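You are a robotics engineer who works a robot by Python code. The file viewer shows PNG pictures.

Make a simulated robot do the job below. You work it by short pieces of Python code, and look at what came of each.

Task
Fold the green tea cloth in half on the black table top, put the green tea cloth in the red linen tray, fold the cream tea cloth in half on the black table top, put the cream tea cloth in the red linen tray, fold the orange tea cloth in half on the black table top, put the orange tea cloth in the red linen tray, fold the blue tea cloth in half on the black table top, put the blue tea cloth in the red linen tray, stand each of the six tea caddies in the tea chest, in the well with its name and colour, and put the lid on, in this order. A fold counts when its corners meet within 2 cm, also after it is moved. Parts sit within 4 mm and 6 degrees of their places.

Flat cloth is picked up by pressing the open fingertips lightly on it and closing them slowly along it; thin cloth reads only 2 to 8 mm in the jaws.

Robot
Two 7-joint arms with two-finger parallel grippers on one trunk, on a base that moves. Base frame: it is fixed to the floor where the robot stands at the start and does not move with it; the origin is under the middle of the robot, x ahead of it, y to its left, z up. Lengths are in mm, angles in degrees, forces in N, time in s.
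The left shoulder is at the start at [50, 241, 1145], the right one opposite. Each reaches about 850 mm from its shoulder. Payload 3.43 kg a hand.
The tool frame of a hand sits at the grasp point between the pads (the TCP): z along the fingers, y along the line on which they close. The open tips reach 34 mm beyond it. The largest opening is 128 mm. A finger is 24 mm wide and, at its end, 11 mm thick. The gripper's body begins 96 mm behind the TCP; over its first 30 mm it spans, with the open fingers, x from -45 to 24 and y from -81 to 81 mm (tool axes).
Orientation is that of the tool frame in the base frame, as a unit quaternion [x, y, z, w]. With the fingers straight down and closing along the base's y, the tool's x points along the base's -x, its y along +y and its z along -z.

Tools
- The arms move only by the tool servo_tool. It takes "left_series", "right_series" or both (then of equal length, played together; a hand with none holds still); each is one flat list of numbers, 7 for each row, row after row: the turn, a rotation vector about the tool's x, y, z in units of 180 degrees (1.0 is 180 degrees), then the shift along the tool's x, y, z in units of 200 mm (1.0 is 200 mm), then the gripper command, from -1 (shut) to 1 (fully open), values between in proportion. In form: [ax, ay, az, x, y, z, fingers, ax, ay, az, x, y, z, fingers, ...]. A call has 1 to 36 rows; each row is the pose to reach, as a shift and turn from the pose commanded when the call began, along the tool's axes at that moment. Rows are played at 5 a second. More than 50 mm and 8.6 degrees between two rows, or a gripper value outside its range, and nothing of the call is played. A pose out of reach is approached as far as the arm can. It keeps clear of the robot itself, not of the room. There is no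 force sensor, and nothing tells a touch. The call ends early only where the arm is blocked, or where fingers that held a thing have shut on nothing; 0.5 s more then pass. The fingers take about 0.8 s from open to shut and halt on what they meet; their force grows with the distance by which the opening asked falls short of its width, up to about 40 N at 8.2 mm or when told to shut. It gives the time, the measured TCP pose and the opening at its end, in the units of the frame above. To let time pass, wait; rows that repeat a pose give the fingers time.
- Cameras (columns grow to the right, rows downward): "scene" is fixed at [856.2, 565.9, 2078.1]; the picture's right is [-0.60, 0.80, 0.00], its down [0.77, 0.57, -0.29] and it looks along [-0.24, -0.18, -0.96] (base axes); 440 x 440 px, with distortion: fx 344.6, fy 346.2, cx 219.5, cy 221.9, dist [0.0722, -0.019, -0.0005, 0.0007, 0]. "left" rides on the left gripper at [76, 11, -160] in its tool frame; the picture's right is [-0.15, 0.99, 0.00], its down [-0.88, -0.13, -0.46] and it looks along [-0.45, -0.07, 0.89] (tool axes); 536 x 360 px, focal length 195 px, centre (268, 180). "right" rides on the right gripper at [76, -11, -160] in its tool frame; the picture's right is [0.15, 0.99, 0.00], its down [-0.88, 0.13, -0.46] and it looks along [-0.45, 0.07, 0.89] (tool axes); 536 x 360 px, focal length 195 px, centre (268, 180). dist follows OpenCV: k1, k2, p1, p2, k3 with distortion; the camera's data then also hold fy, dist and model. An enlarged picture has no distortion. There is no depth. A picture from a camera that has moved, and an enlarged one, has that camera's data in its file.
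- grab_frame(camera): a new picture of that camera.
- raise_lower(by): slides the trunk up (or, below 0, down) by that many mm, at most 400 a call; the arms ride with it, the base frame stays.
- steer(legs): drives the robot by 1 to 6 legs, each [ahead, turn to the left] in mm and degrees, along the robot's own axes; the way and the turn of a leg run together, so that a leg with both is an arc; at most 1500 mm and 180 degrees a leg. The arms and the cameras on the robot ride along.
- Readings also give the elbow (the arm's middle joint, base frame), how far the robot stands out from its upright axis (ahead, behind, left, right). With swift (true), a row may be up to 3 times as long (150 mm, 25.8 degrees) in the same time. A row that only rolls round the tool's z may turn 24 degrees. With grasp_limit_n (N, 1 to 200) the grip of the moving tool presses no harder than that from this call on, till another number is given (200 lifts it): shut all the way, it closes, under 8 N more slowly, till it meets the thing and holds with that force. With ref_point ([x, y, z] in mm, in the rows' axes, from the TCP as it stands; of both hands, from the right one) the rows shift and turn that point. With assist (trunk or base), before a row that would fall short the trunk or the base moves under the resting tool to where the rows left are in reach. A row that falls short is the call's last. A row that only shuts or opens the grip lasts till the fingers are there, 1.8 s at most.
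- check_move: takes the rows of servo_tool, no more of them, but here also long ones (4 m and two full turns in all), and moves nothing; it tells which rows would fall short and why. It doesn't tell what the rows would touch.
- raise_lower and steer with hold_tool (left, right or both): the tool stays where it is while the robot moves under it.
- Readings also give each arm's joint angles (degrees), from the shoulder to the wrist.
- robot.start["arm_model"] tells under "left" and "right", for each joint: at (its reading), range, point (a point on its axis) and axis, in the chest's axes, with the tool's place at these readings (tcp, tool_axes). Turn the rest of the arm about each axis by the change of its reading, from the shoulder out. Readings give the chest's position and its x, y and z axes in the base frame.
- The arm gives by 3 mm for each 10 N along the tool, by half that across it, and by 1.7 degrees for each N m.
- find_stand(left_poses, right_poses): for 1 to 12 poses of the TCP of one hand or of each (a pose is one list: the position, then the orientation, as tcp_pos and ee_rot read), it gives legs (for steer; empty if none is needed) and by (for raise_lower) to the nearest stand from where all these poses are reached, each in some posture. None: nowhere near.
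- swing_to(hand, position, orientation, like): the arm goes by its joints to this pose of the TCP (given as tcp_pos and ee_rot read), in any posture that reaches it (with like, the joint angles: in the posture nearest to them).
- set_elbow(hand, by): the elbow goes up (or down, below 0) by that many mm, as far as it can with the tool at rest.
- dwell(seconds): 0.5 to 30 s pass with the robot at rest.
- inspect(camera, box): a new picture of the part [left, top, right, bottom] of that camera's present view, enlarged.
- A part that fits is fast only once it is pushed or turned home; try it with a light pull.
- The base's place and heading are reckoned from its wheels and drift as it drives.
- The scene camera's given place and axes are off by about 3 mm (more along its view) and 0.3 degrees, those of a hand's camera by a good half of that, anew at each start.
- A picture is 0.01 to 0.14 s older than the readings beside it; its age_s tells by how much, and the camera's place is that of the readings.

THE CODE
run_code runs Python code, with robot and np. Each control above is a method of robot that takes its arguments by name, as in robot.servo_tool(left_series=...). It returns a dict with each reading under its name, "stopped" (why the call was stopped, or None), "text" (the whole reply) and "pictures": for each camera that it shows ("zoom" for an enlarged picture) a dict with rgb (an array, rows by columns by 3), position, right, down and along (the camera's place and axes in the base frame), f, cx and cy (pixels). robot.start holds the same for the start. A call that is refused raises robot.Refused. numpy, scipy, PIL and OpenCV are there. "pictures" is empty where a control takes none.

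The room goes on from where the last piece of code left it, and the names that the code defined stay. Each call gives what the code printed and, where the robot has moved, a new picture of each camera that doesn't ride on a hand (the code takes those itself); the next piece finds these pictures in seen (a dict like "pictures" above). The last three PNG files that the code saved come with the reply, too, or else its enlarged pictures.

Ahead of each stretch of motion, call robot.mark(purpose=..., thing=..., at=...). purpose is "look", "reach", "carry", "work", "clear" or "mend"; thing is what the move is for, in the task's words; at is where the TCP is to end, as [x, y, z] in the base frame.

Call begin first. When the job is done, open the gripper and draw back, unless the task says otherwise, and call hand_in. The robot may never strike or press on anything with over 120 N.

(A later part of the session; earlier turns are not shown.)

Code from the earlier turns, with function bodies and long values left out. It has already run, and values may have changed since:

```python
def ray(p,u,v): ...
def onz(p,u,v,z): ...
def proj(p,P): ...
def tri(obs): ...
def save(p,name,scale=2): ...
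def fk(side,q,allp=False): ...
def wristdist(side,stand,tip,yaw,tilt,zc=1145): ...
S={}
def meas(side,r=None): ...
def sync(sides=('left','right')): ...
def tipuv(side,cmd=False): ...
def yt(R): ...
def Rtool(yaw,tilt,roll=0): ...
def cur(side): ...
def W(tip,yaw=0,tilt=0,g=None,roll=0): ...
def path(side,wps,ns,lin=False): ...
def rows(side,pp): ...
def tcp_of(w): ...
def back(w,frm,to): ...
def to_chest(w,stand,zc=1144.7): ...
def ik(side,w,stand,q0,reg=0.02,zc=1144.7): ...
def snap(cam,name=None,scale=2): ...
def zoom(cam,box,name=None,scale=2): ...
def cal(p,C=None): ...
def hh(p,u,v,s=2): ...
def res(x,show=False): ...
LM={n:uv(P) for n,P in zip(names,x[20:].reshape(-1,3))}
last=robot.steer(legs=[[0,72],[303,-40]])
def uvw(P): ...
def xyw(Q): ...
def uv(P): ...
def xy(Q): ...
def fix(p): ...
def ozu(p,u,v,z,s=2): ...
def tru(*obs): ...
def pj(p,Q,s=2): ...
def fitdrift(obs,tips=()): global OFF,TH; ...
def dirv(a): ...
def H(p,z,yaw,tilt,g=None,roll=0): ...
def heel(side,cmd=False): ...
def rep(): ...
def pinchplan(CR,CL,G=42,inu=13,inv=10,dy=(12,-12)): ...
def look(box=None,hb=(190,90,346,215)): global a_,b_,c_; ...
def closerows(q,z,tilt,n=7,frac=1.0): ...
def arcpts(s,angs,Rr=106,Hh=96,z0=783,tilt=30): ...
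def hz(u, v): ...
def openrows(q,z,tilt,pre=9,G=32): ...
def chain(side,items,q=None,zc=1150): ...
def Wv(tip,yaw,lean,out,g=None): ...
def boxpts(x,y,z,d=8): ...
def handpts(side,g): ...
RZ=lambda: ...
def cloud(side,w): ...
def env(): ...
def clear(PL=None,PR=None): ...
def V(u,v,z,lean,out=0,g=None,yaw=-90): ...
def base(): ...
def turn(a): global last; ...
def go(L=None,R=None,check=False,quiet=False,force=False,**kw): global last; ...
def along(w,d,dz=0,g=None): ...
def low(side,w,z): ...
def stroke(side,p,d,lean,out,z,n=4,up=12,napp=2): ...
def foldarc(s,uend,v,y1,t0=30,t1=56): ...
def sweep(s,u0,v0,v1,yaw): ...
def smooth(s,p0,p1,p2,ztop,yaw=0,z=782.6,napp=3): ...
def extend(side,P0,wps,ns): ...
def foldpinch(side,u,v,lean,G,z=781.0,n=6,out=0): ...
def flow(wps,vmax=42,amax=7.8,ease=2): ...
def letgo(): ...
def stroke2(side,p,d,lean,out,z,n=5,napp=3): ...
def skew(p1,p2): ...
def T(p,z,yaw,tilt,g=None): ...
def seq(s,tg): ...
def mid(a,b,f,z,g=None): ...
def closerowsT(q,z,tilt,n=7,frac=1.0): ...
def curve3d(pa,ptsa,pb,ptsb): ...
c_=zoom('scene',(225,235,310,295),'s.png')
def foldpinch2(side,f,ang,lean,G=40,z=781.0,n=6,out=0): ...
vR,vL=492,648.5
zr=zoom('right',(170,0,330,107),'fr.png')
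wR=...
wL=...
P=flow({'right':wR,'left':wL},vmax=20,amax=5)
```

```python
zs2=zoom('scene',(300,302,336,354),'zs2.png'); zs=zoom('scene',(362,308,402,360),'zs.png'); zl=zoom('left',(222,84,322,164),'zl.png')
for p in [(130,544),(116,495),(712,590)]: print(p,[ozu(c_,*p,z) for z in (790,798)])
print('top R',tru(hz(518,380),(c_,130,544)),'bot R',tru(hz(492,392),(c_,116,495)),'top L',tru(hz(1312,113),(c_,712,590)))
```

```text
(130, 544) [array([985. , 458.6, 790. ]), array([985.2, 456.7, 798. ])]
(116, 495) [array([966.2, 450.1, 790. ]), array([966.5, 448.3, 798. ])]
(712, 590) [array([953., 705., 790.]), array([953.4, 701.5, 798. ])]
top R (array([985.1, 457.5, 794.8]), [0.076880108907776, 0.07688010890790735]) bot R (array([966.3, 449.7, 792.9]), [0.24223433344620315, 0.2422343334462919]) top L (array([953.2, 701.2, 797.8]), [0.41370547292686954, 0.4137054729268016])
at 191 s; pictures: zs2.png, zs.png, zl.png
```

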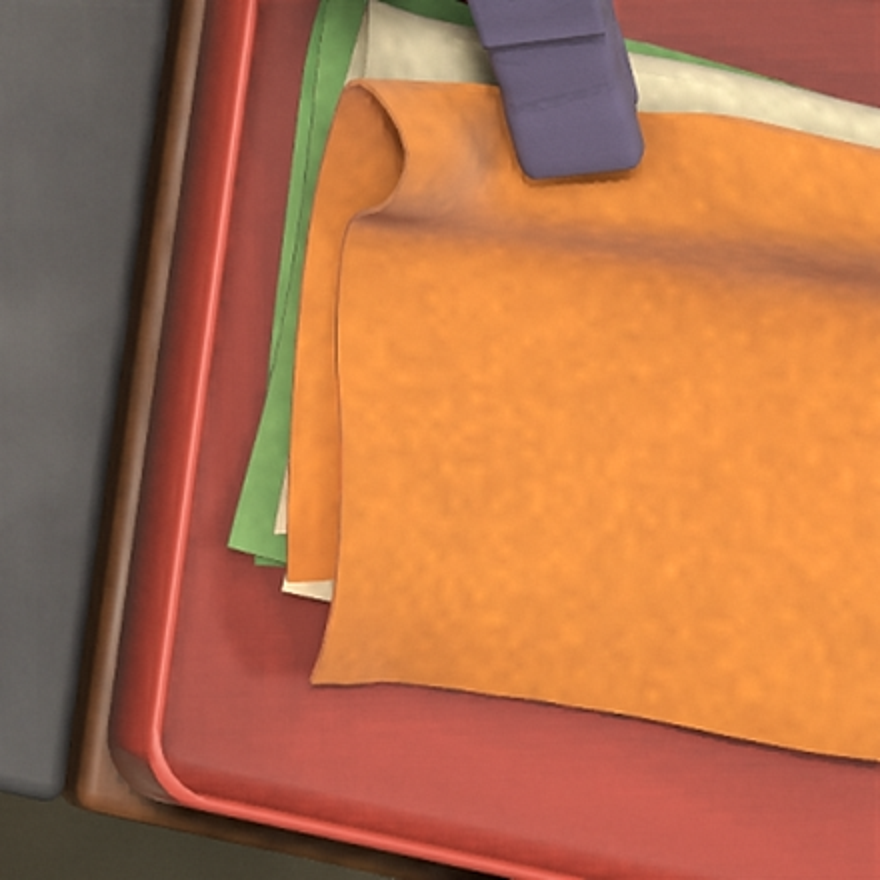

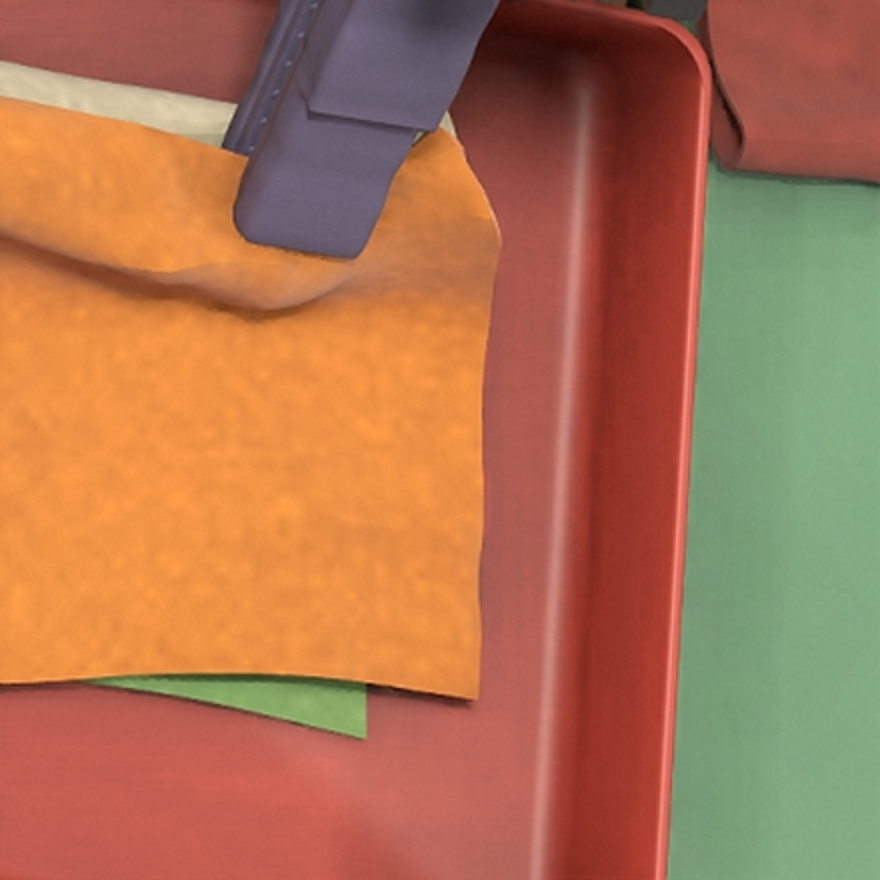

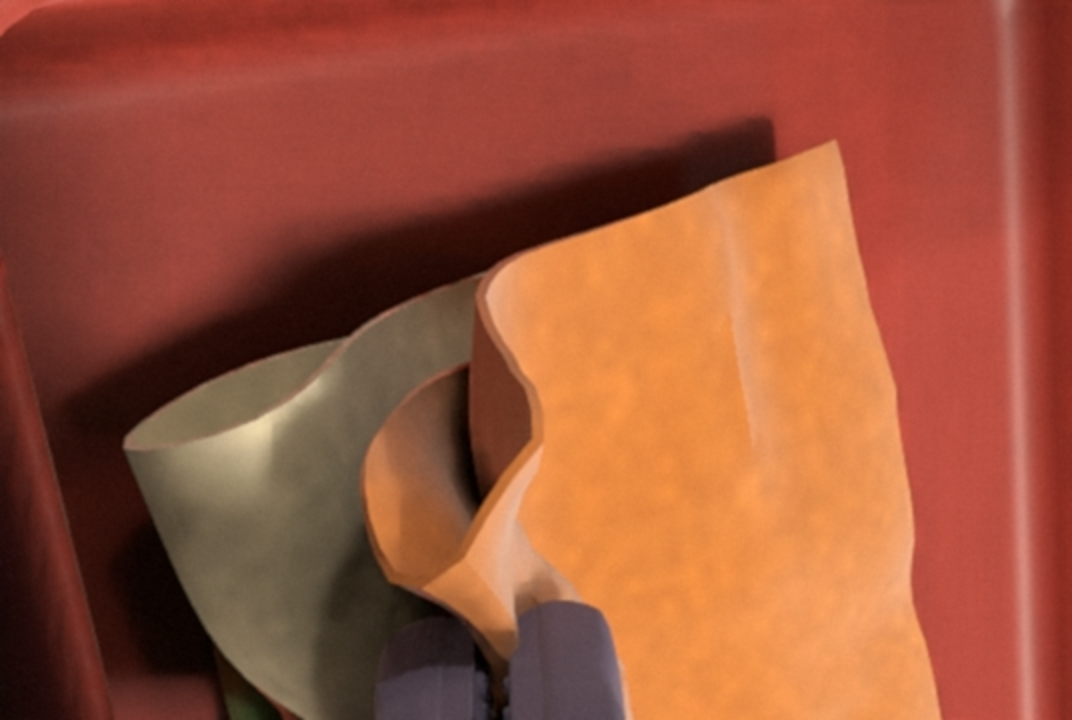

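```python
P={s:path(s,[along(cur(s),0,1,16),along(cur(s),-14,1,16),along(cur(s),-36,4,16),along(cur(s),-40,16,12)],[1,2,2,1]) for s in S}
clear(P['left'],P['right'])
robot.mark(purpose='clear',thing='orange tea cloth',at=tcp_of(P['right'][-1]))
go(L=P['left'],R=P['right']); look((295,280,405,380),hb=(150,60,386,250))
```

```text
min hand-hand, left-room, right-room, lowest z: [ 93.5  11.6  12.3 804.6] rows [0 1 0 0]
left heel [842.8 657.2 867. ] cmd [842.9 657.2 866.9] ytr [-87.5  -3.2  38.2] grip 12.4 q [86, 48, -98, 73, 78, -42, -74]
right heel [843.4 483.3 868.7] cmd [842.8 484.1 868.4] ytr [-72.3 -20.7  41.2] grip 12.0 q [84, -6, -100, 61, -132, 52, 5]
base [263.8 125.4] 18.4 chest z 1151.9 t 193.1 stopped None
at 193 s; pictures: scene, rl.png, s.png
```

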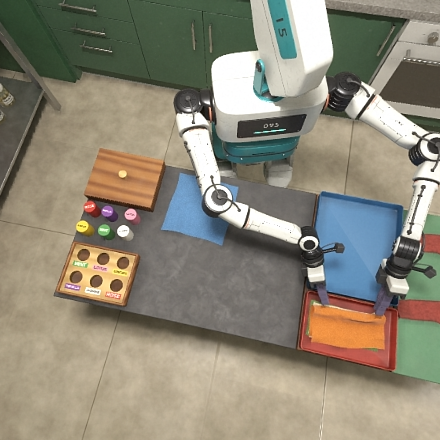

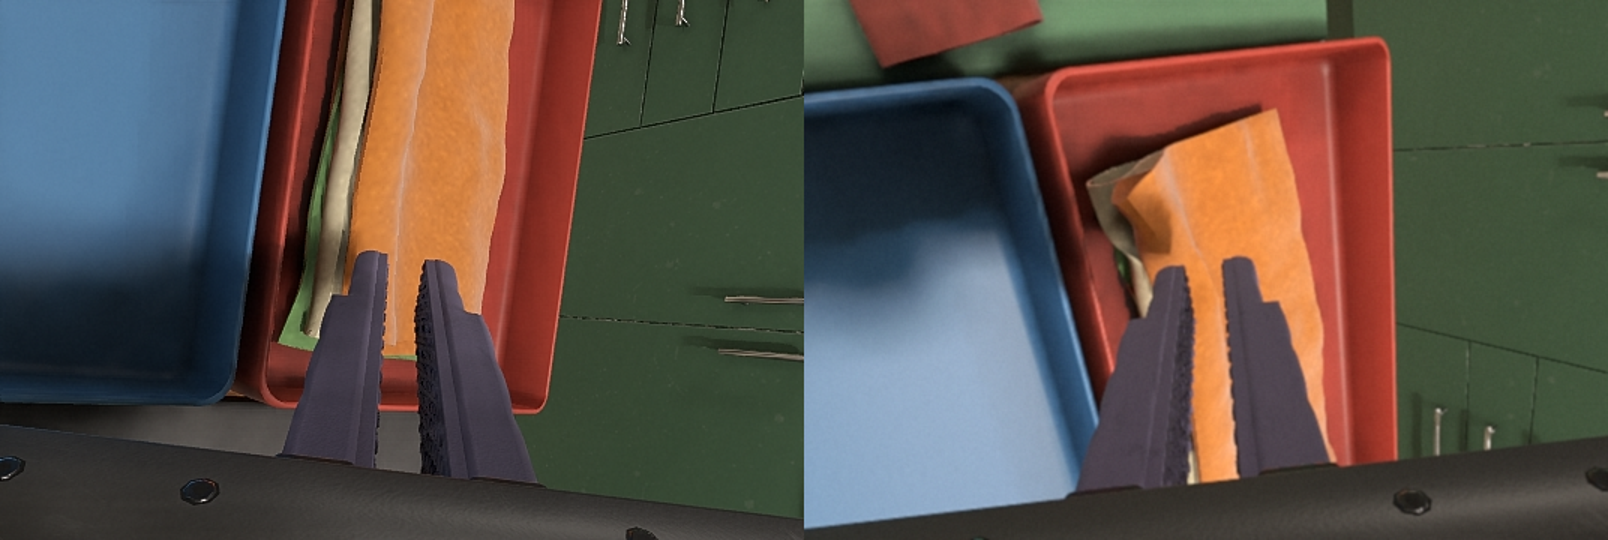

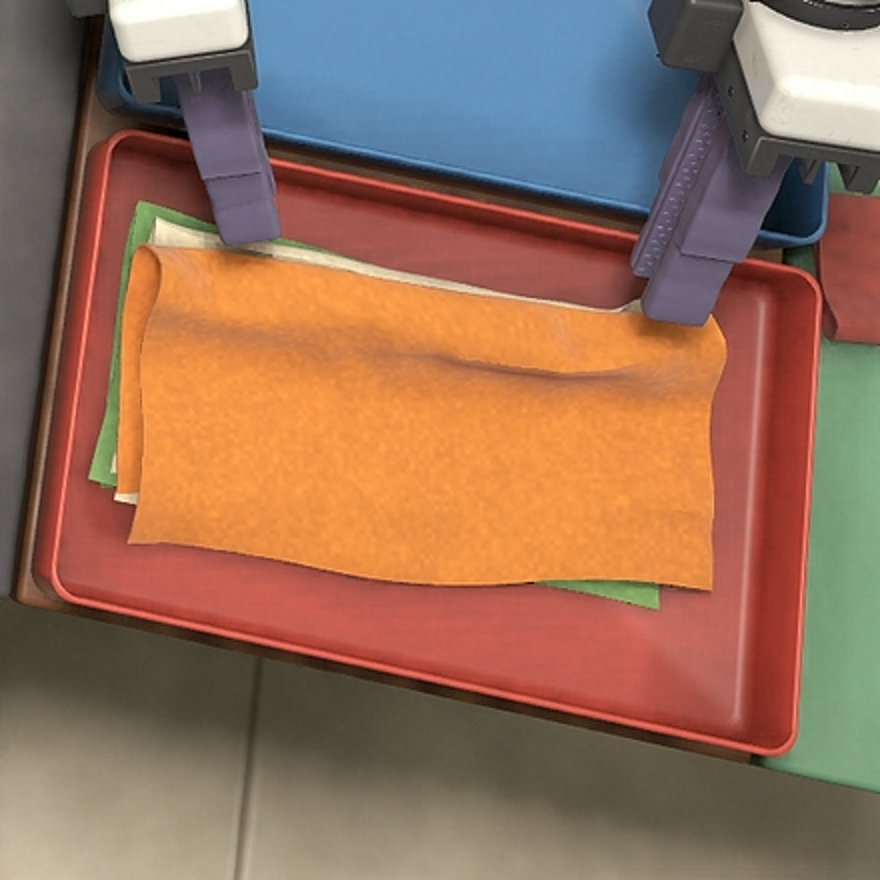

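```python
zs=zoom('scene',(362,308,402,360),'zs.png'); zl=zoom('left',(225,90,305,144),'zl.png'); zr=zoom('right',(200,0,330,87),'zr.png')
```

```text
at 193 s; pictures: zs.png, zl.png, zr.png
```

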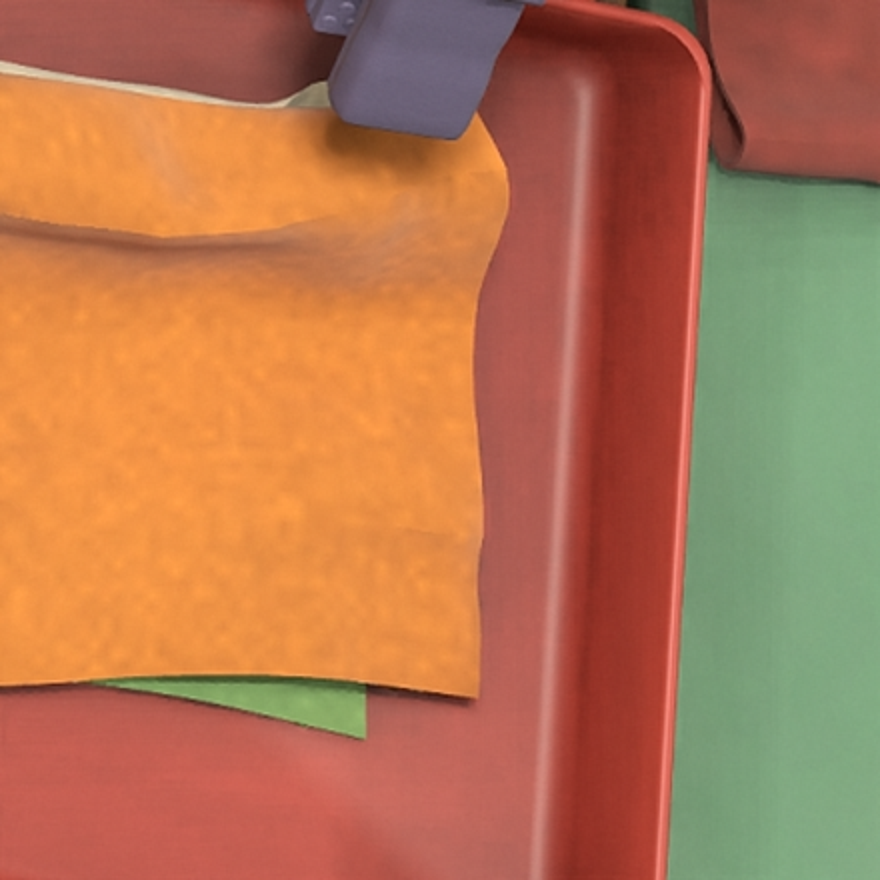

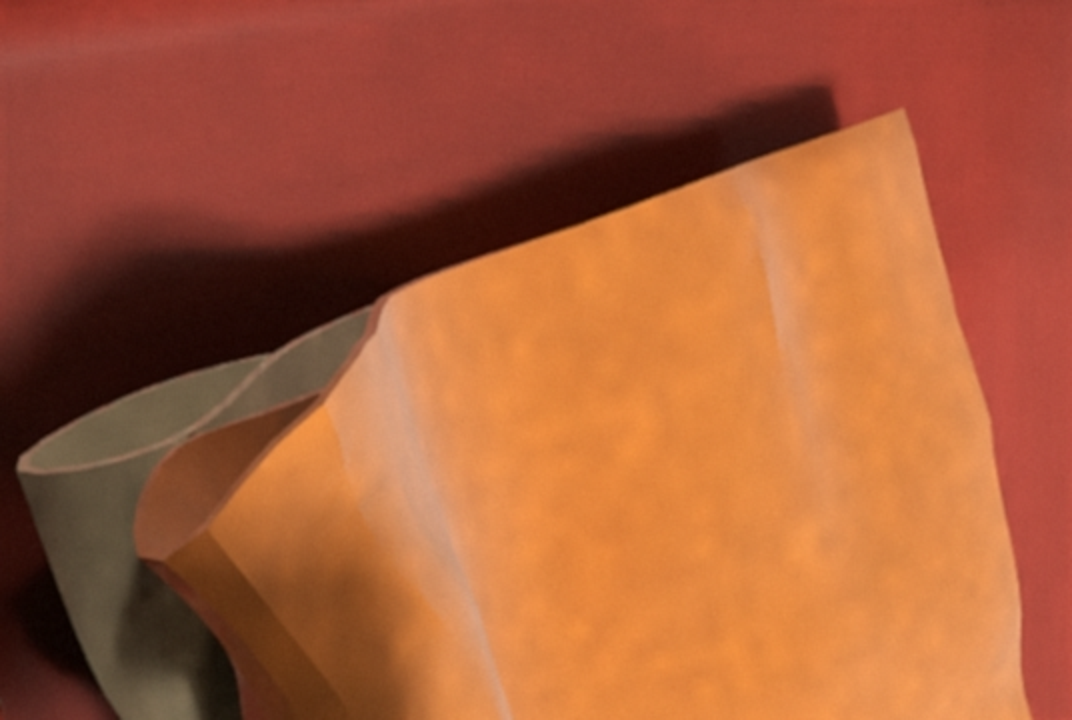

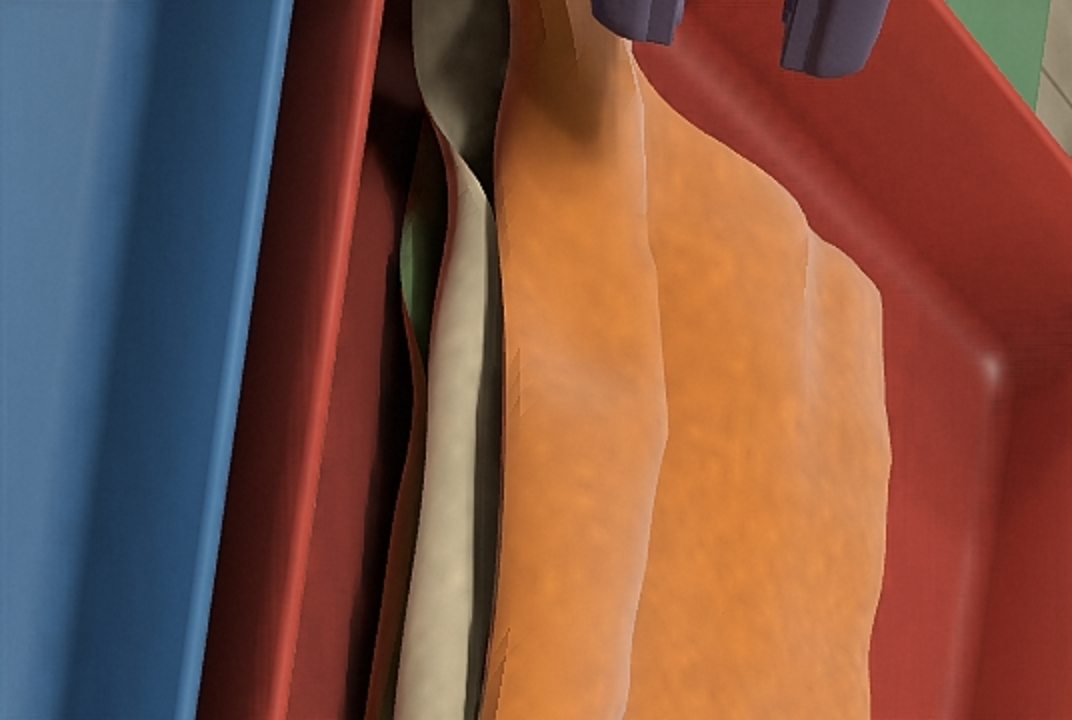

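```python
def strokeplan(spec,d,n=5):
    P={}
    for s,(u,v,lean,out,z) in spec.items():
        a=low(s,V(u,v,800,lean,out,0),z); c=cur(s); dd=np.r_[d[s],0,0,0,0,0]
        m=mid(c,a,.65,max(c[2]-8,a[2]+55),0)
        P[s]=np.vstack([path(s,[m,a+[-2,0,20,0,0,0,0],a],[3,2,3]),[a+dd*k/n for k in range(1,n+1)]])
    return P
for spec in [{'left':(922,672,6,43,789.2),'right':(908,492,33,45,789.7)},{'left':(922,672,6,43,789.2),'right':(925,488,35,50,789.7)},{'left':(922,672,6,43,789.2),'right':(935,484,36,52,789.7)}]:
    P=strokeplan(spec,{'left':(-14,-8),'right':(-14,-8)}); clear(P['left'],P['right']); go(L=P['left'],R=P['right'],check=True)
    cl=cloud('right',P['right'][7]); print(cl[cl[:,2].argmin()])
```

```text
min hand-hand, left-room, right-room, lowest z: [113.8  25.5   8.2 789.2] rows [ 0  7 12  7]
left 13 rows, max step [25.2  1.3]
right 13 rows, max step [21.   2.2]
every row is in reach
[904.1 481.9 789.7]
min hand-hand, left-room, right-room, lowest z: [116.1  25.5   1.1 789.2] rows [0 7 7 7]
left 13 rows, max step [25.2  1.3]
right 13 rows, max step [23.5  3.4]
every row is in reach
[922.6 478.2 789.7]
min hand-hand, left-room, right-room, lowest z: [117.7  25.5   1.  789.2] rows [0 7 7 7]
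left 13 rows, max step [25.2  1.3]
right 13 rows, max step [25.1  3.9]
every row is in reach
[933.2 474.3 789.7]
at 193 s; pictures: scene
```

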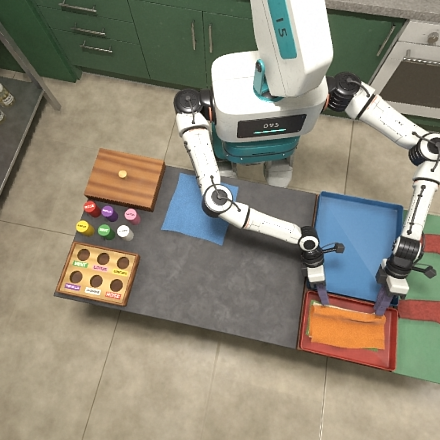

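```python
P=strokeplan({'left':(924,672,6,43,789.2),'right':(914,500,32,44,789.7)},{'left':(-11,-6),'right':(-11,-6)},n=4); clear(P['left'],P['right'])
robot.mark(purpose='work',thing='orange tea cloth',at=tcp_of(P['right'][-1]))
go(L=P['left'],R=P['right']); look((295,280,405,380),hb=(150,60,386,250))
```

```text
min hand-hand, left-room, right-room, lowest z: [111.3  24.6   7.2 789.2] rows [0 7 7 7]
Traceback (most recent call last):
  File "code146", line 3, in <module>
    go(L=P['left'],R=P['right']); look((295,280,405,380),hb=(150,60,386,250))
    ~~^^^^^^^^^^^^^^^^^^^^^^^^^^
  File "code60", line 11, in go
    if 'every row is in reach' not in t and not force: raise RuntimeError(t)
                                                       ^^^^^^^^^^^^^^^^^^^^^
RuntimeError: right hand would fall short: row 7, 8, 9 (row 7: the arm would meet the robot's body; short by 8.0 mm and 0.0 degrees; another posture of the arm reaches the last pose; with assist the robot looks for a place from which the rows are in reach)
at 193 s; pictures: scene
```

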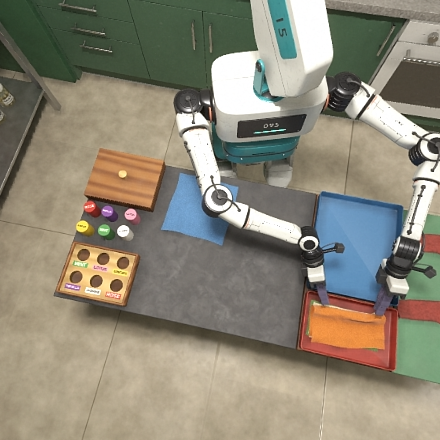

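```python
P=strokeplan({'left':(924,672,6,43,789.2),'right':(908,492,33,45,789.7)},{'left':(-11,-6),'right':(-11,-6)},n=4); clear(P['left'],P['right'])
robot.mark(purpose='work',thing='orange tea cloth',at=tcp_of(P['right'][-1]))
go(L=P['left'],R=P['right']); look((295,280,405,380),hb=(150,60,386,250))
```

```text
min hand-hand, left-room, right-room, lowest z: [113.8  24.6   9.1 789.2] rows [0 7 7 7]
left heel [912.6 677.4 799.8] cmd [912.2 677.4 799.2] ytr [-85.9  -4.5  43. ] grip 0.0 q [75, 31, -92, 43, 84, -31, -90]
right heel [892.3 495.5 807. ] cmd [892.6 495.6 807.2] ytr [-65.  -22.8  50.2] grip 0.0 q [74, -10, -104, 43, -145, 32, 5]
base [263.8 125.4] 18.4 chest z 1151.9 t 196.6 stopped None
at 197 s; pictures: scene, rl.png, s.png
```

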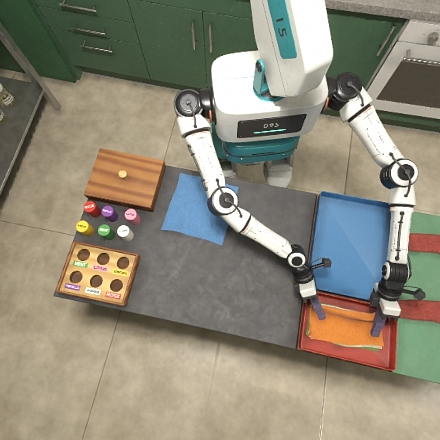

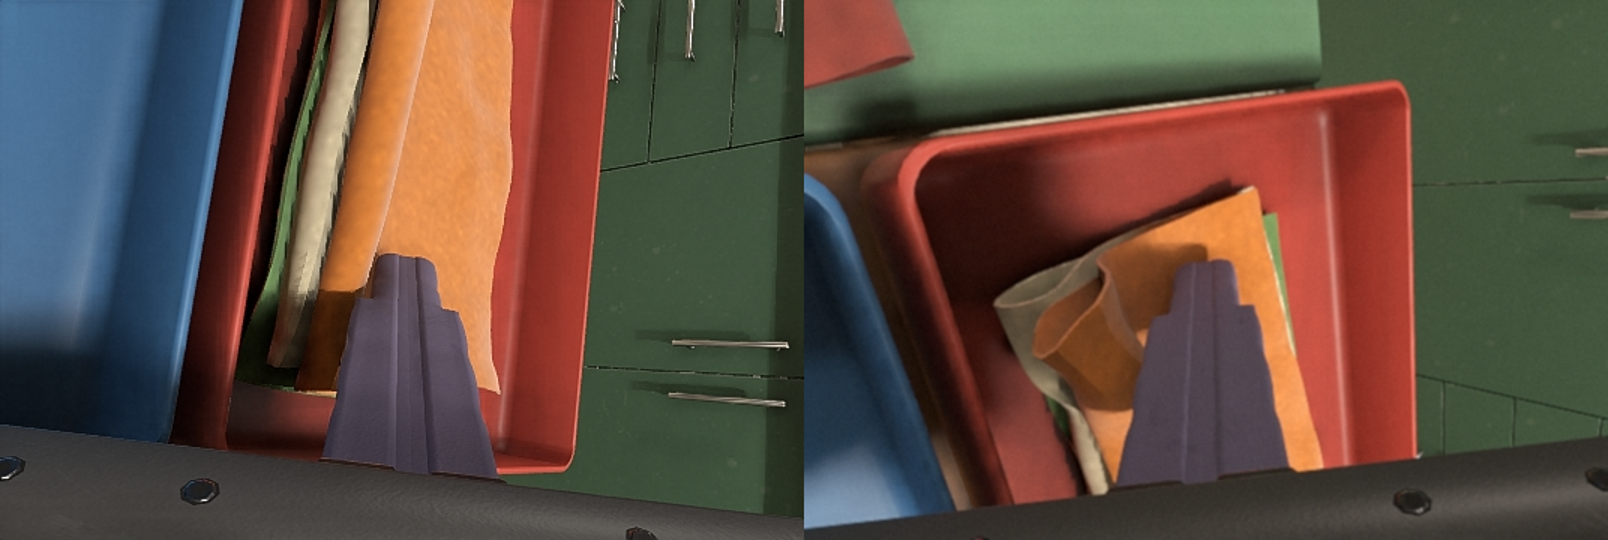

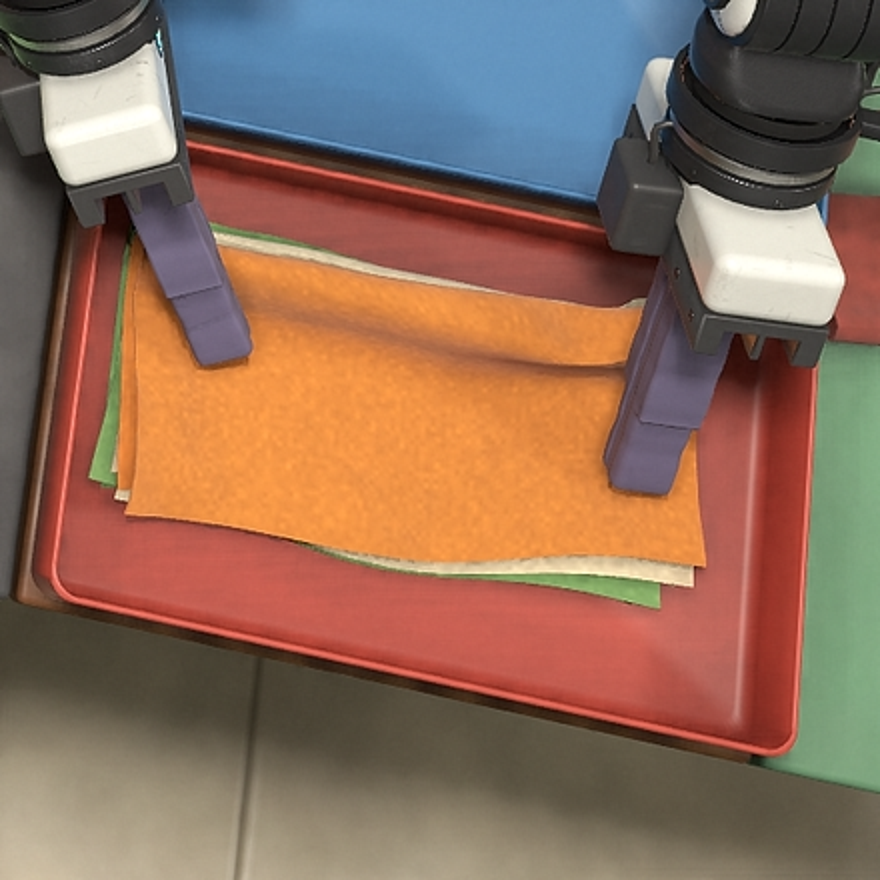

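```python
d={'left':np.array([-9,-7,0,0,0,0,0.]),'right':np.array([-3,-2,0,0,0,0,0.])}
P={s:np.array([cur(s)+d[s]*k/3 for k in (1,2,3)]) for s in S}; clear(P['left'],P['right'])
robot.mark(purpose='work',thing='orange tea cloth',at=tcp_of(P['left'][-1]))
go(L=P['left'],R=P['right']); zs2=zoom('scene',(300,322,328,350),'zs2.png'); zs=zoom('scene',(366,330,394,360),'zs.png'); zl=zoom('left',(225,105,315,165),'zl.png')
```

```text
min hand-hand, left-room, right-room, lowest z: [120.1  27.9   8.2 789.2] rows [2 2 2 0]
left heel [903.5 670.2 799.8] cmd [903.2 670.4 799.2] ytr [-85.9  -4.5  43. ] grip 0.0 q [77, 34, -96, 50, 81, -30, -83]
right heel [889.7 493.3 807.3] cmd [889.6 493.6 807.2] ytr [-65.  -22.8  50.2] grip 0.0 q [74, -9, -104, 45, -146, 33, 6]
base [263.8 125.4] 18.4 chest z 1150.6 t 197.8 stopped None
at 198 s; pictures: scene, zs2.png, zs.png, zl.png
```

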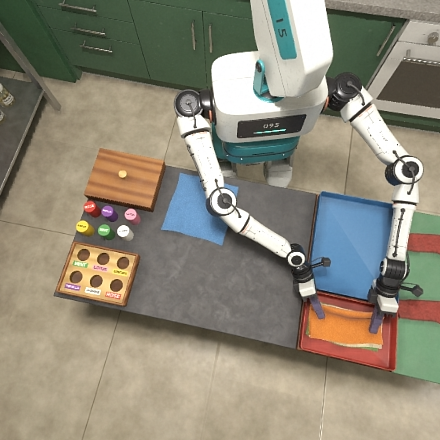

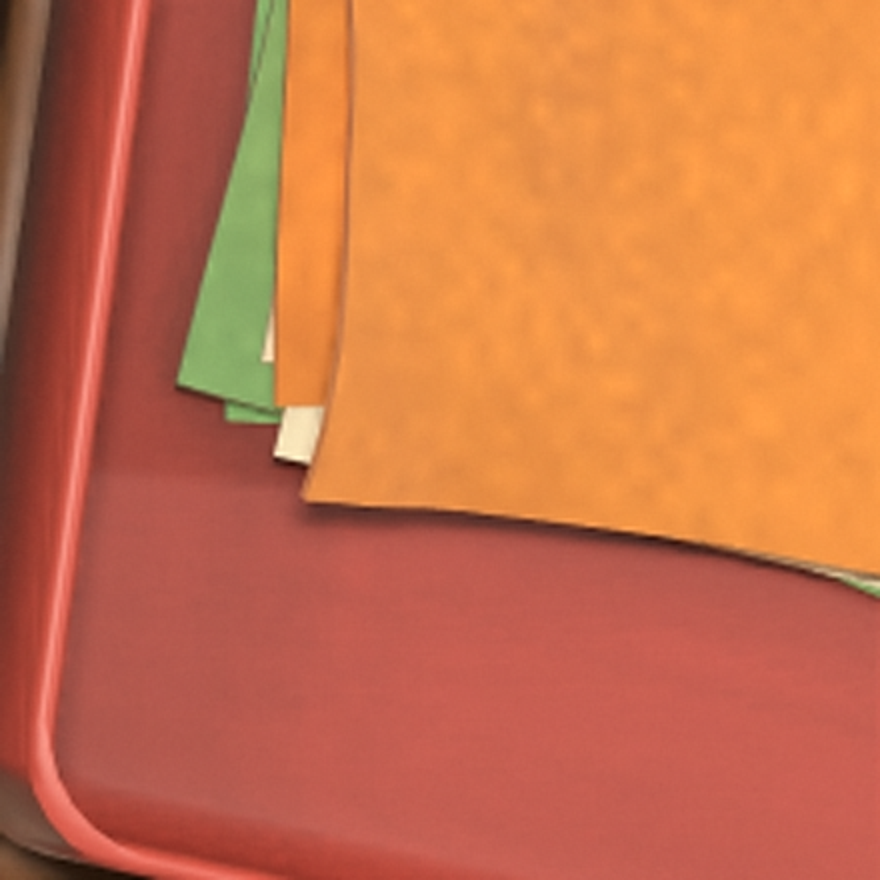

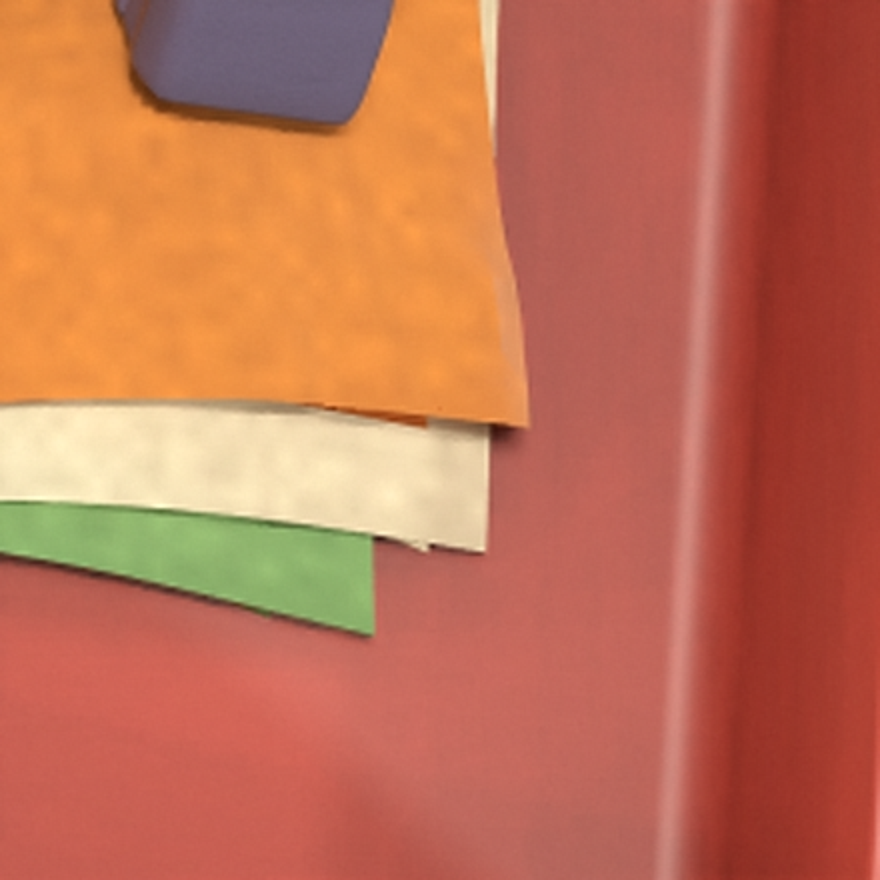

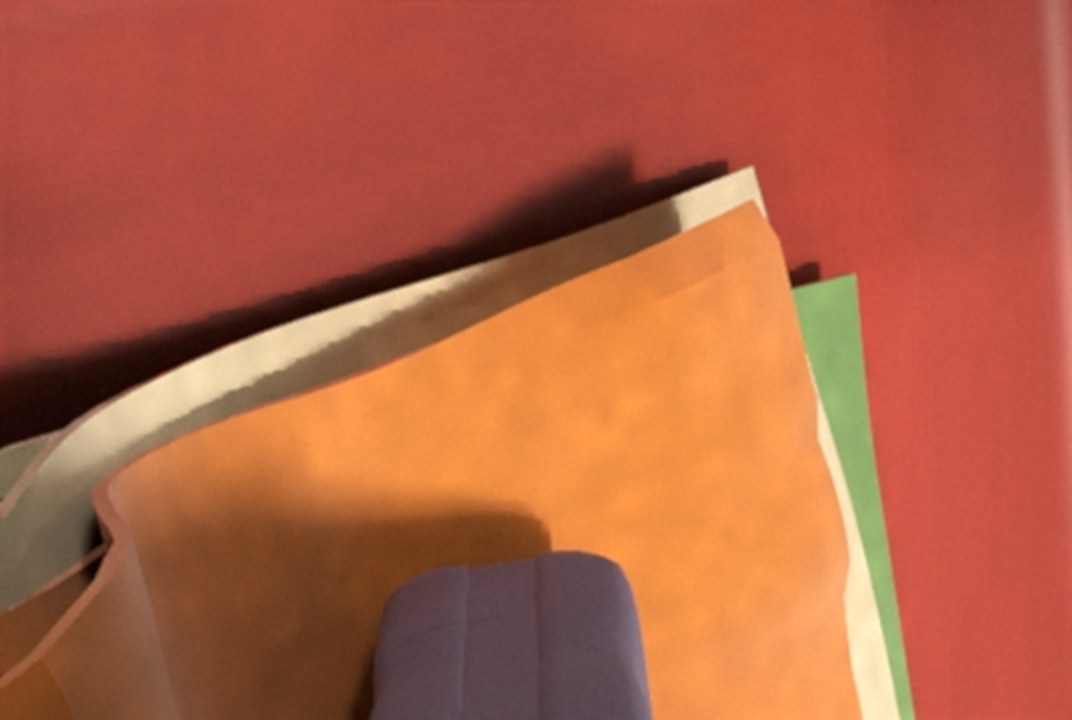

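```python
print('orange top L',tru((zl,752,201),(zs,529,428)),'bot L',[ozu(zs,428,427,z) for z in (793,798)])
print('cream top L',tru((zl,752,166),(zs,486,552)),'bot',ozu(zs,428,552,790))
print('orange R top',ozu(zs2,303,500,797),'bot',ozu(zs2,277,407,795),'cream R',ozu(zs2,274,457,793),ozu(zs2,262,361,792),'green',ozu(zs2,176,386,792),ozu(zs2,226,421,788))
```

```text
orange top L (array([939. , 694.9, 800.3]), [0.20845259649855857, 0.20845259649874753]) bot L [array([940.9, 686.6, 793. ]), array([941.2, 684.6, 798. ])]
cream top L (array([953.2, 696.4, 787.5]), [0.10865384398573177, 0.10865384398569566]) bot [954.7 688.9 790. ]
orange R top [971.2 451.1 797. ] bot [961.9 447.5 795. ] cream R [967.1 448.3 793. ] [957.2 445.9 792. ] green [961.8 436.8 792. ] [964.2 443.7 788. ]
at 198 s; pictures: none, as the robot has not moved
```

```python
st0=base(); st1=np.r_[st0[:2],-7.0]
pp=pinchplan(LM['bBL'],LM['bBR'],40,12,11,(0,0)); print(pp)
qn={s:np.array(last[s+'_joint angles']) for s in S}
E={s:T(pp[s]['p'],835,pp[s]['yaw'],-15,40) for s in S}; E0={s:back(E[s],st1,st0) for s in S}; print(E0)
for s in S:
    q=pp[s]; p=q['p']; y=q['yaw']; v=p[1]+q['c'][1]*11+85; c=cur(s)
    ws=[E[s],T(p,781.3,y,-15,40),T((p[0]+90,v-50),795,0,0,0),T((945,v),806,0,28,0),H((860,v),862,0,45,0),H((790,v),835,0,57,0),H((752,v),793,0,57,0),H((715,v),830,0,40,0)]
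    chain(s,[('m%d'%k,c+(E0[s]+[0,0,40,0,0,0,0]-c)*k/3+[0,0,60,0,0,0,0],st0) for k in (1,2)]+[(str(i),w,st1) for i,w in enumerate(ws)])
    globals()['ws_'+s]=np.array([back(w,st1,st0) for w in ws])
go(L=np.vstack([cur('left')+[0,0,90,0,0,0,0],ws_left]),R=np.vstack([cur('right')+[0,0,90,0,0,0,0],ws_right]),check=True)
```

```text
{'right': {'yaw': np.float64(-3.0561272582076335), 'c': array([0.1, 1. ]), 'p': array([ 683.9, -123.9]), 'G': 40}, 'left': {'yaw': np.float64(-3.0561272582076335), 'c': array([-0.1, -1. ]), 'p': array([693.2,  50.3]), 'G': 40}}
{'left': array([673.7, 237.4, 838. ,  22.3, -15. ,   0. ,  40. ]), 'right': array([739.9,  75.9, 838. ,  22.3, -15. ,   0. ,  40. ])}
left m1 [95, 21, -105, 72, 68, -79, -14] err 0.0 wrist 516
left m2 [95, 2, -96, 57, 89, -104, 20] err 0.0 wrist 554
left 0 [84, 5, -91, 72, 99, -91, 71] err 0.0 wrist 517
left 1 [80, 4, -94, 69, 96, -87, 68] err 0.0 wrist 525
left 2 [84, 8, -97, 70, 87, -81, 70] err 0.0 wrist 522
left 3 [85, 12, -104, 66, 64, -63, 71] err 0.0 wrist 533
left 4 [89, 21, -105, 101, 40, -78, 99] err 0.0 wrist 418
left 5 [82, 17, -113, 115, 19, -95, 117] err 0.0 wrist 363
left 6 [76, 14, -118, 115, 13, -99, 122] err 0.0 wrist 362
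left 7 [81, 19, -104, 122, 37, -97, 113] err 0.0 wrist 330
right m1 [77, 22, -78, 74, -94, 56, -72] err 0.0 wrist 511
right m2 [82, 28, -75, 72, -78, 89, -109] err 0.0 wrist 518
right 0 [80, 38, -85, 90, -86, 99, -132] err 0.0 wrist 461
right 1 [76, 37, -88, 87, -90, 93, -134] err 0.0 wrist 470
right 2 [78, 28, -88, 82, -100, 85, -133] err 0.0 wrist 488
right 3 [78, 14, -91, 62, -120, 62, -131] err 0.0 wrist 543
right 4 [76, 30, -89, 102, -146, 70, -106] err 0.0 wrist 413
right 5 [107, 15, -142, 120, -164, 69, -44] err 0.1 wrist 339
right 6 [103, 7, -147, 121, -164, 76, -36] err 12.3 wrist 334
right 7 [119, 13, -143, 129, -144, 56, -48] err 0.0 wrist 301
left 9 rows, max step [462. 121.]
right 9 rows, max step [408.3 112.2]
right hand would fall short: row 8 (row 8: joint 3, 5 at its end (1 is at the shoulder); short by 39.0 mm and 1.0 degrees; another posture of the arm reaches the last pose; with assist the robot looks for a place from which the rows are in reach)
at 198 s; pictures: scene
```

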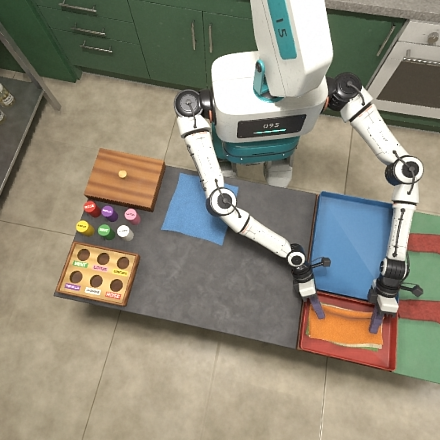

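```python
def bluecheck(hd,sh,yR,yL,ud,te):
    st1=np.r_[st0[:2],hd]; Wp={}
    for s in S:
        q=pp[s]; p=q['p']; y=q['yaw']; v=p[1]+q['c'][1]*11+sh; y1=yR if s=='right' else yL; ue=ud-222+29
        ws=[T(p,835,y,-15,40),T(p,781.3,y,-15,40),T((p[0]+90,v-sh*.6),795,0,0,0),T((ud,v),806,0,28,0),H((ud-85,v),862,y1*.5,45,0),H((ue+38,v),835,y1,te,0),H((ue,v),793,y1,te,0),H((ue-10,v),793,y1,te,30),H((ue-37,v),820,y1,40,30)]
        Wp[s]=np.vstack([cur(s)+[0,0,90,0,0,0,0],[back(w,st1,st0) for w in ws]])
    t=robot.check_move(left_series=rows('left',Wp['left'])[0],right_series=rows('right',Wp['right'])[0])['text']
    print((hd,sh,yR,yL,ud,te),t[:170].replace('\n',' '))
for a in [(-7,0,0,0,945,57),(-7,0,10,-5,960,57),(-7,40,10,-5,960,57),(-7,85,12,-5,965,57),(0,0,5,-5,955,57),(0,60,5,-5,955,57),(0,120,5,-5,955,57),(4,120,5,-5,950,57),(4,160,5,-5,950,57),(8,160,5,-5,945,57)]: bluecheck(*a)
```

```text
(-7, 0, 0, 0, 945, 57) right hand would fall short: row 7, 8, 9, 10 (row 7: joint 5 at its end (1 is at the shoulder); short by 26.0 mm and 4.0 degrees; another posture of the arm reaches the l
(-7, 0, 10, -5, 960, 57) right hand would fall short: row 8, 9 (row 8: joint 5, 7 at its end (1 is at the shoulder); short by 33.0 mm and 0.0 degrees; another posture of the arm reaches the last 
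(-7, 40, 10, -5, 960, 57) right hand would fall short: row 7, 8, 9, 10 (row 7: joint 5 at its end (1 is at the shoulder); short by 19.0 mm and 3.0 degrees; another posture of the arm reaches the l
(-7, 85, 12, -5, 965, 57) right hand would fall short: row 7, 8, 9, 10 (row 7: joint 5 at its end (1 is at the shoulder); short by 21.0 mm and 3.0 degrees; another posture of the arm reaches the l
(0, 0, 5, -5, 955, 57) left hand would fall short: row 5 (row 5: the arm would meet the robot's body; short by 38.0 mm and 7.0 degrees; another posture of the arm reaches the last pose; with as
(0, 60, 5, -5, 955, 57) right hand would fall short: row 7, 8, 9, 10 (row 7: joint 5 at its end (1 is at the shoulder); short by 29.0 mm and 4.0 degrees; another posture of the arm reaches the l
(0, 120, 5, -5, 955, 57) right hand would fall short: row 7, 8, 9 (row 7: joint 3, 5 at its end (1 is at the shoulder); short by 4.0 mm and 1.0 degrees; another posture of the arm reaches the las
(4, 120, 5, -5, 950, 57) right hand would fall short: row 7, 8, 9, 10 (row 7: joint 3, 5 at its end (1 is at the shoulder); short by 10.0 mm and 2.0 degrees; another posture of the arm reaches th
(4, 160, 5, -5, 950, 57) every row is in reach
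(8, 160, 5, -5, 945, 57) left hand would fall short: row 2, 3 (row 2: the arm would meet the robot's body; short by 11.0 mm and 2.0 degrees; another posture of the arm reaches the last pose; with
at 198 s; pictures: scene
```

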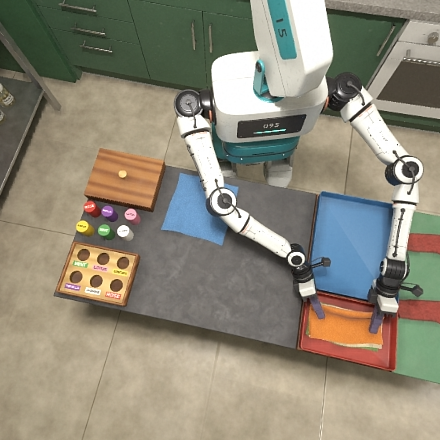

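```python
for te in (50,53):
    for hd in (-5,0,3):
        for sh in (40,100,150):
            bluecheck(hd,sh,3,-3,950,te)
```

```text
(-5, 40, 3, -3, 950, 50) right hand would fall short: row 8, 9 (row 8: joint 5 at its end (1 is at the shoulder); short by 40.0 mm and 0.0 degrees; another posture of the arm reaches the last pos
(-5, 100, 3, -3, 950, 50) every row is in reach
(-5, 150, 3, -3, 950, 50) every row is in reach
(0, 40, 3, -3, 950, 50) right hand would fall short: row 8, 9 (row 8: joint 5 at its end (1 is at the shoulder); short by 51.0 mm and 0.0 degrees; another posture of the arm reaches the last pos
(0, 100, 3, -3, 950, 50) every row is in reach
(0, 150, 3, -3, 950, 50) every row is in reach
(3, 40, 3, -3, 950, 50) right hand would fall short: row 8, 9, 10 (row 8: joint 5 at its end (1 is at the shoulder); short by 57.0 mm and 0.0 degrees; another posture of the arm reaches the last
(3, 100, 3, -3, 950, 50) right hand would fall short: row 9 (row 9: joint 3, 5 at its end (1 is at the shoulder); short by 11.0 mm and 1.0 degrees; another posture of the arm reaches the last pos
(3, 150, 3, -3, 950, 50) every row is in reach
(-5, 40, 3, -3, 950, 53) right hand would fall short: row 7, 8, 9, 10 (row 7: joint 5 at its end (1 is at the shoulder); short by 9.0 mm and 1.0 degrees; another posture of the arm reaches the la
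(-5, 100, 3, -3, 950, 53) right hand would fall short: row 8, 9 (row 8: joint 3, 5 at its end (1 is at the shoulder); short by 11.0 mm and 1.0 degrees; another posture of the arm reaches the last 
(-5, 150, 3, -3, 950, 53) every row is in reach
(0, 40, 3, -3, 950, 53) right hand would fall short: row 7, 8, 9, 10 (row 7: joint 5 at its end (1 is at the shoulder); short by 14.0 mm and 2.0 degrees; another posture of the arm reaches the l
(0, 100, 3, -3, 950, 53) right hand would fall short: row 8, 9 (row 8: joint 3, 5 at its end (1 is at the shoulder); short by 29.0 mm and 0.0 degrees; another posture of the arm reaches the last 
(0, 150, 3, -3, 950, 53) every row is in reach
(3, 40, 3, -3, 950, 53) right hand would fall short: row 7, 8, 9, 10 (row 7: joint 5 at its end (1 is at the shoulder); short by 18.0 mm and 2.0 degrees; another posture of the arm reaches the l
(3, 100, 3, -3, 950, 53) right hand would fall short: row 8, 9 (row 8: joint 3, 5 at its end (1 is at the shoulder); short by 39.0 mm and 0.0 degrees; another posture of the arm reaches the last 
(3, 150, 3, -3, 950, 53) every row is in reach
at 198 s; pictures: scene
```

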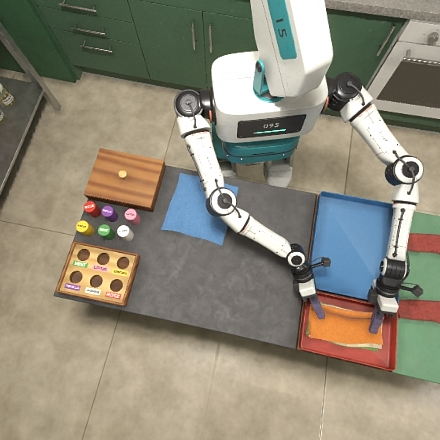

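```python
st1=np.r_[st0[:2],0.0]
E={s:T(pp[s]['p'],822,pp[s]['yaw'],-15,40) for s in S}; E0={s:back(E[s],st1,st0) for s in S}; print(E0)
cL,cR=cur('left'),cur('right'); eL,eR=E0['left'],E0['right']
P=flow({'left':[cL+[2,0,35,0,0,0,0],mid(cL,eL,.08,880,0),mid(cL,eL,.35,900,10),mid(cL,eL,.7,890,40),mid(cL,eL,.95,855,40),eL],
        'right':[cR+[2,0,35,0,0,0,0],mid(cR,eR,.12,880,0),mid(cR,eR,.42,900,10),mid(cR,eR,.78,890,40),mid(cR,eR,.97,855,40),eR]},vmax=46,amax=8.2)
print(len(P['left'])); clear(P['left'],P['right'])
sw={s:np.array([back(E0[s],st0,np.r_[st0[:2],h]) for h in np.linspace(18.4,0,6)]) for s in S}; clear(sw['left'],sw['right'])
go(L=P['left'],R=P['right'],check=True)
```

```text
{'left': array([684.3, 186.6, 825. ,  15.3, -15. ,   0. ,  40. ]), 'right': array([730.4,  18.3, 825. ,  15.3, -15. ,   0. ,  40. ])}
18
min hand-hand, left-room, right-room, lowest z: [ 42.5  41.1  20.  806.9] rows [17  0  0  0]
min hand-hand, left-room, right-room, lowest z: [ 42.5 192.6  63.6 821.9] rows [2 0 5 0]
left 18 rows, max step [36.6  8. ]
right 18 rows, max step [42.8  8. ]
every row is in reach
at 198 s; pictures: scene
```

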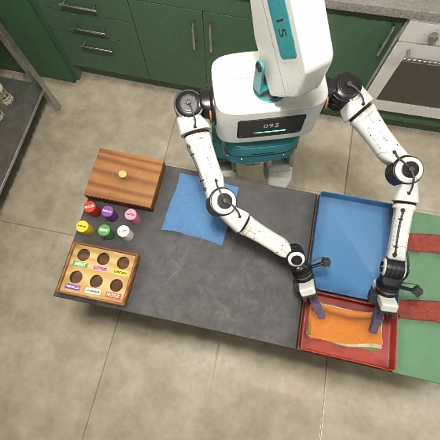

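```python
robot.mark(purpose='reach',thing='blue tea cloth',at=tcp_of(E['right']))
go(L=P['left'],R=P['right'])
c_=zoom('scene',(295,280,405,380),'s.png'); zs2=zoom('scene',(300,322,328,350),'zs2.png'); zs=zoom('scene',(366,330,394,360),'zs.png')
```

```text
left heel [674.  183.7 827.1] cmd [673.5 183.7 828. ] ytr [ 15.4 -14.8   0.1] grip 38.4 q [79, -6, -86, 62, 91, -96, 65]
right heel [719.6  15.1 827.5] cmd [719.7  15.4 828. ] ytr [ 15.3 -15.2   0.2] grip 39.2 q [91, 48, -103, 97, -79, 87, -130]
base [263.9 125.5] 18.4 chest z 1150.7 t 201.8 stopped None
at 202 s; pictures: scene, s.png, zs2.png, zs.png
```

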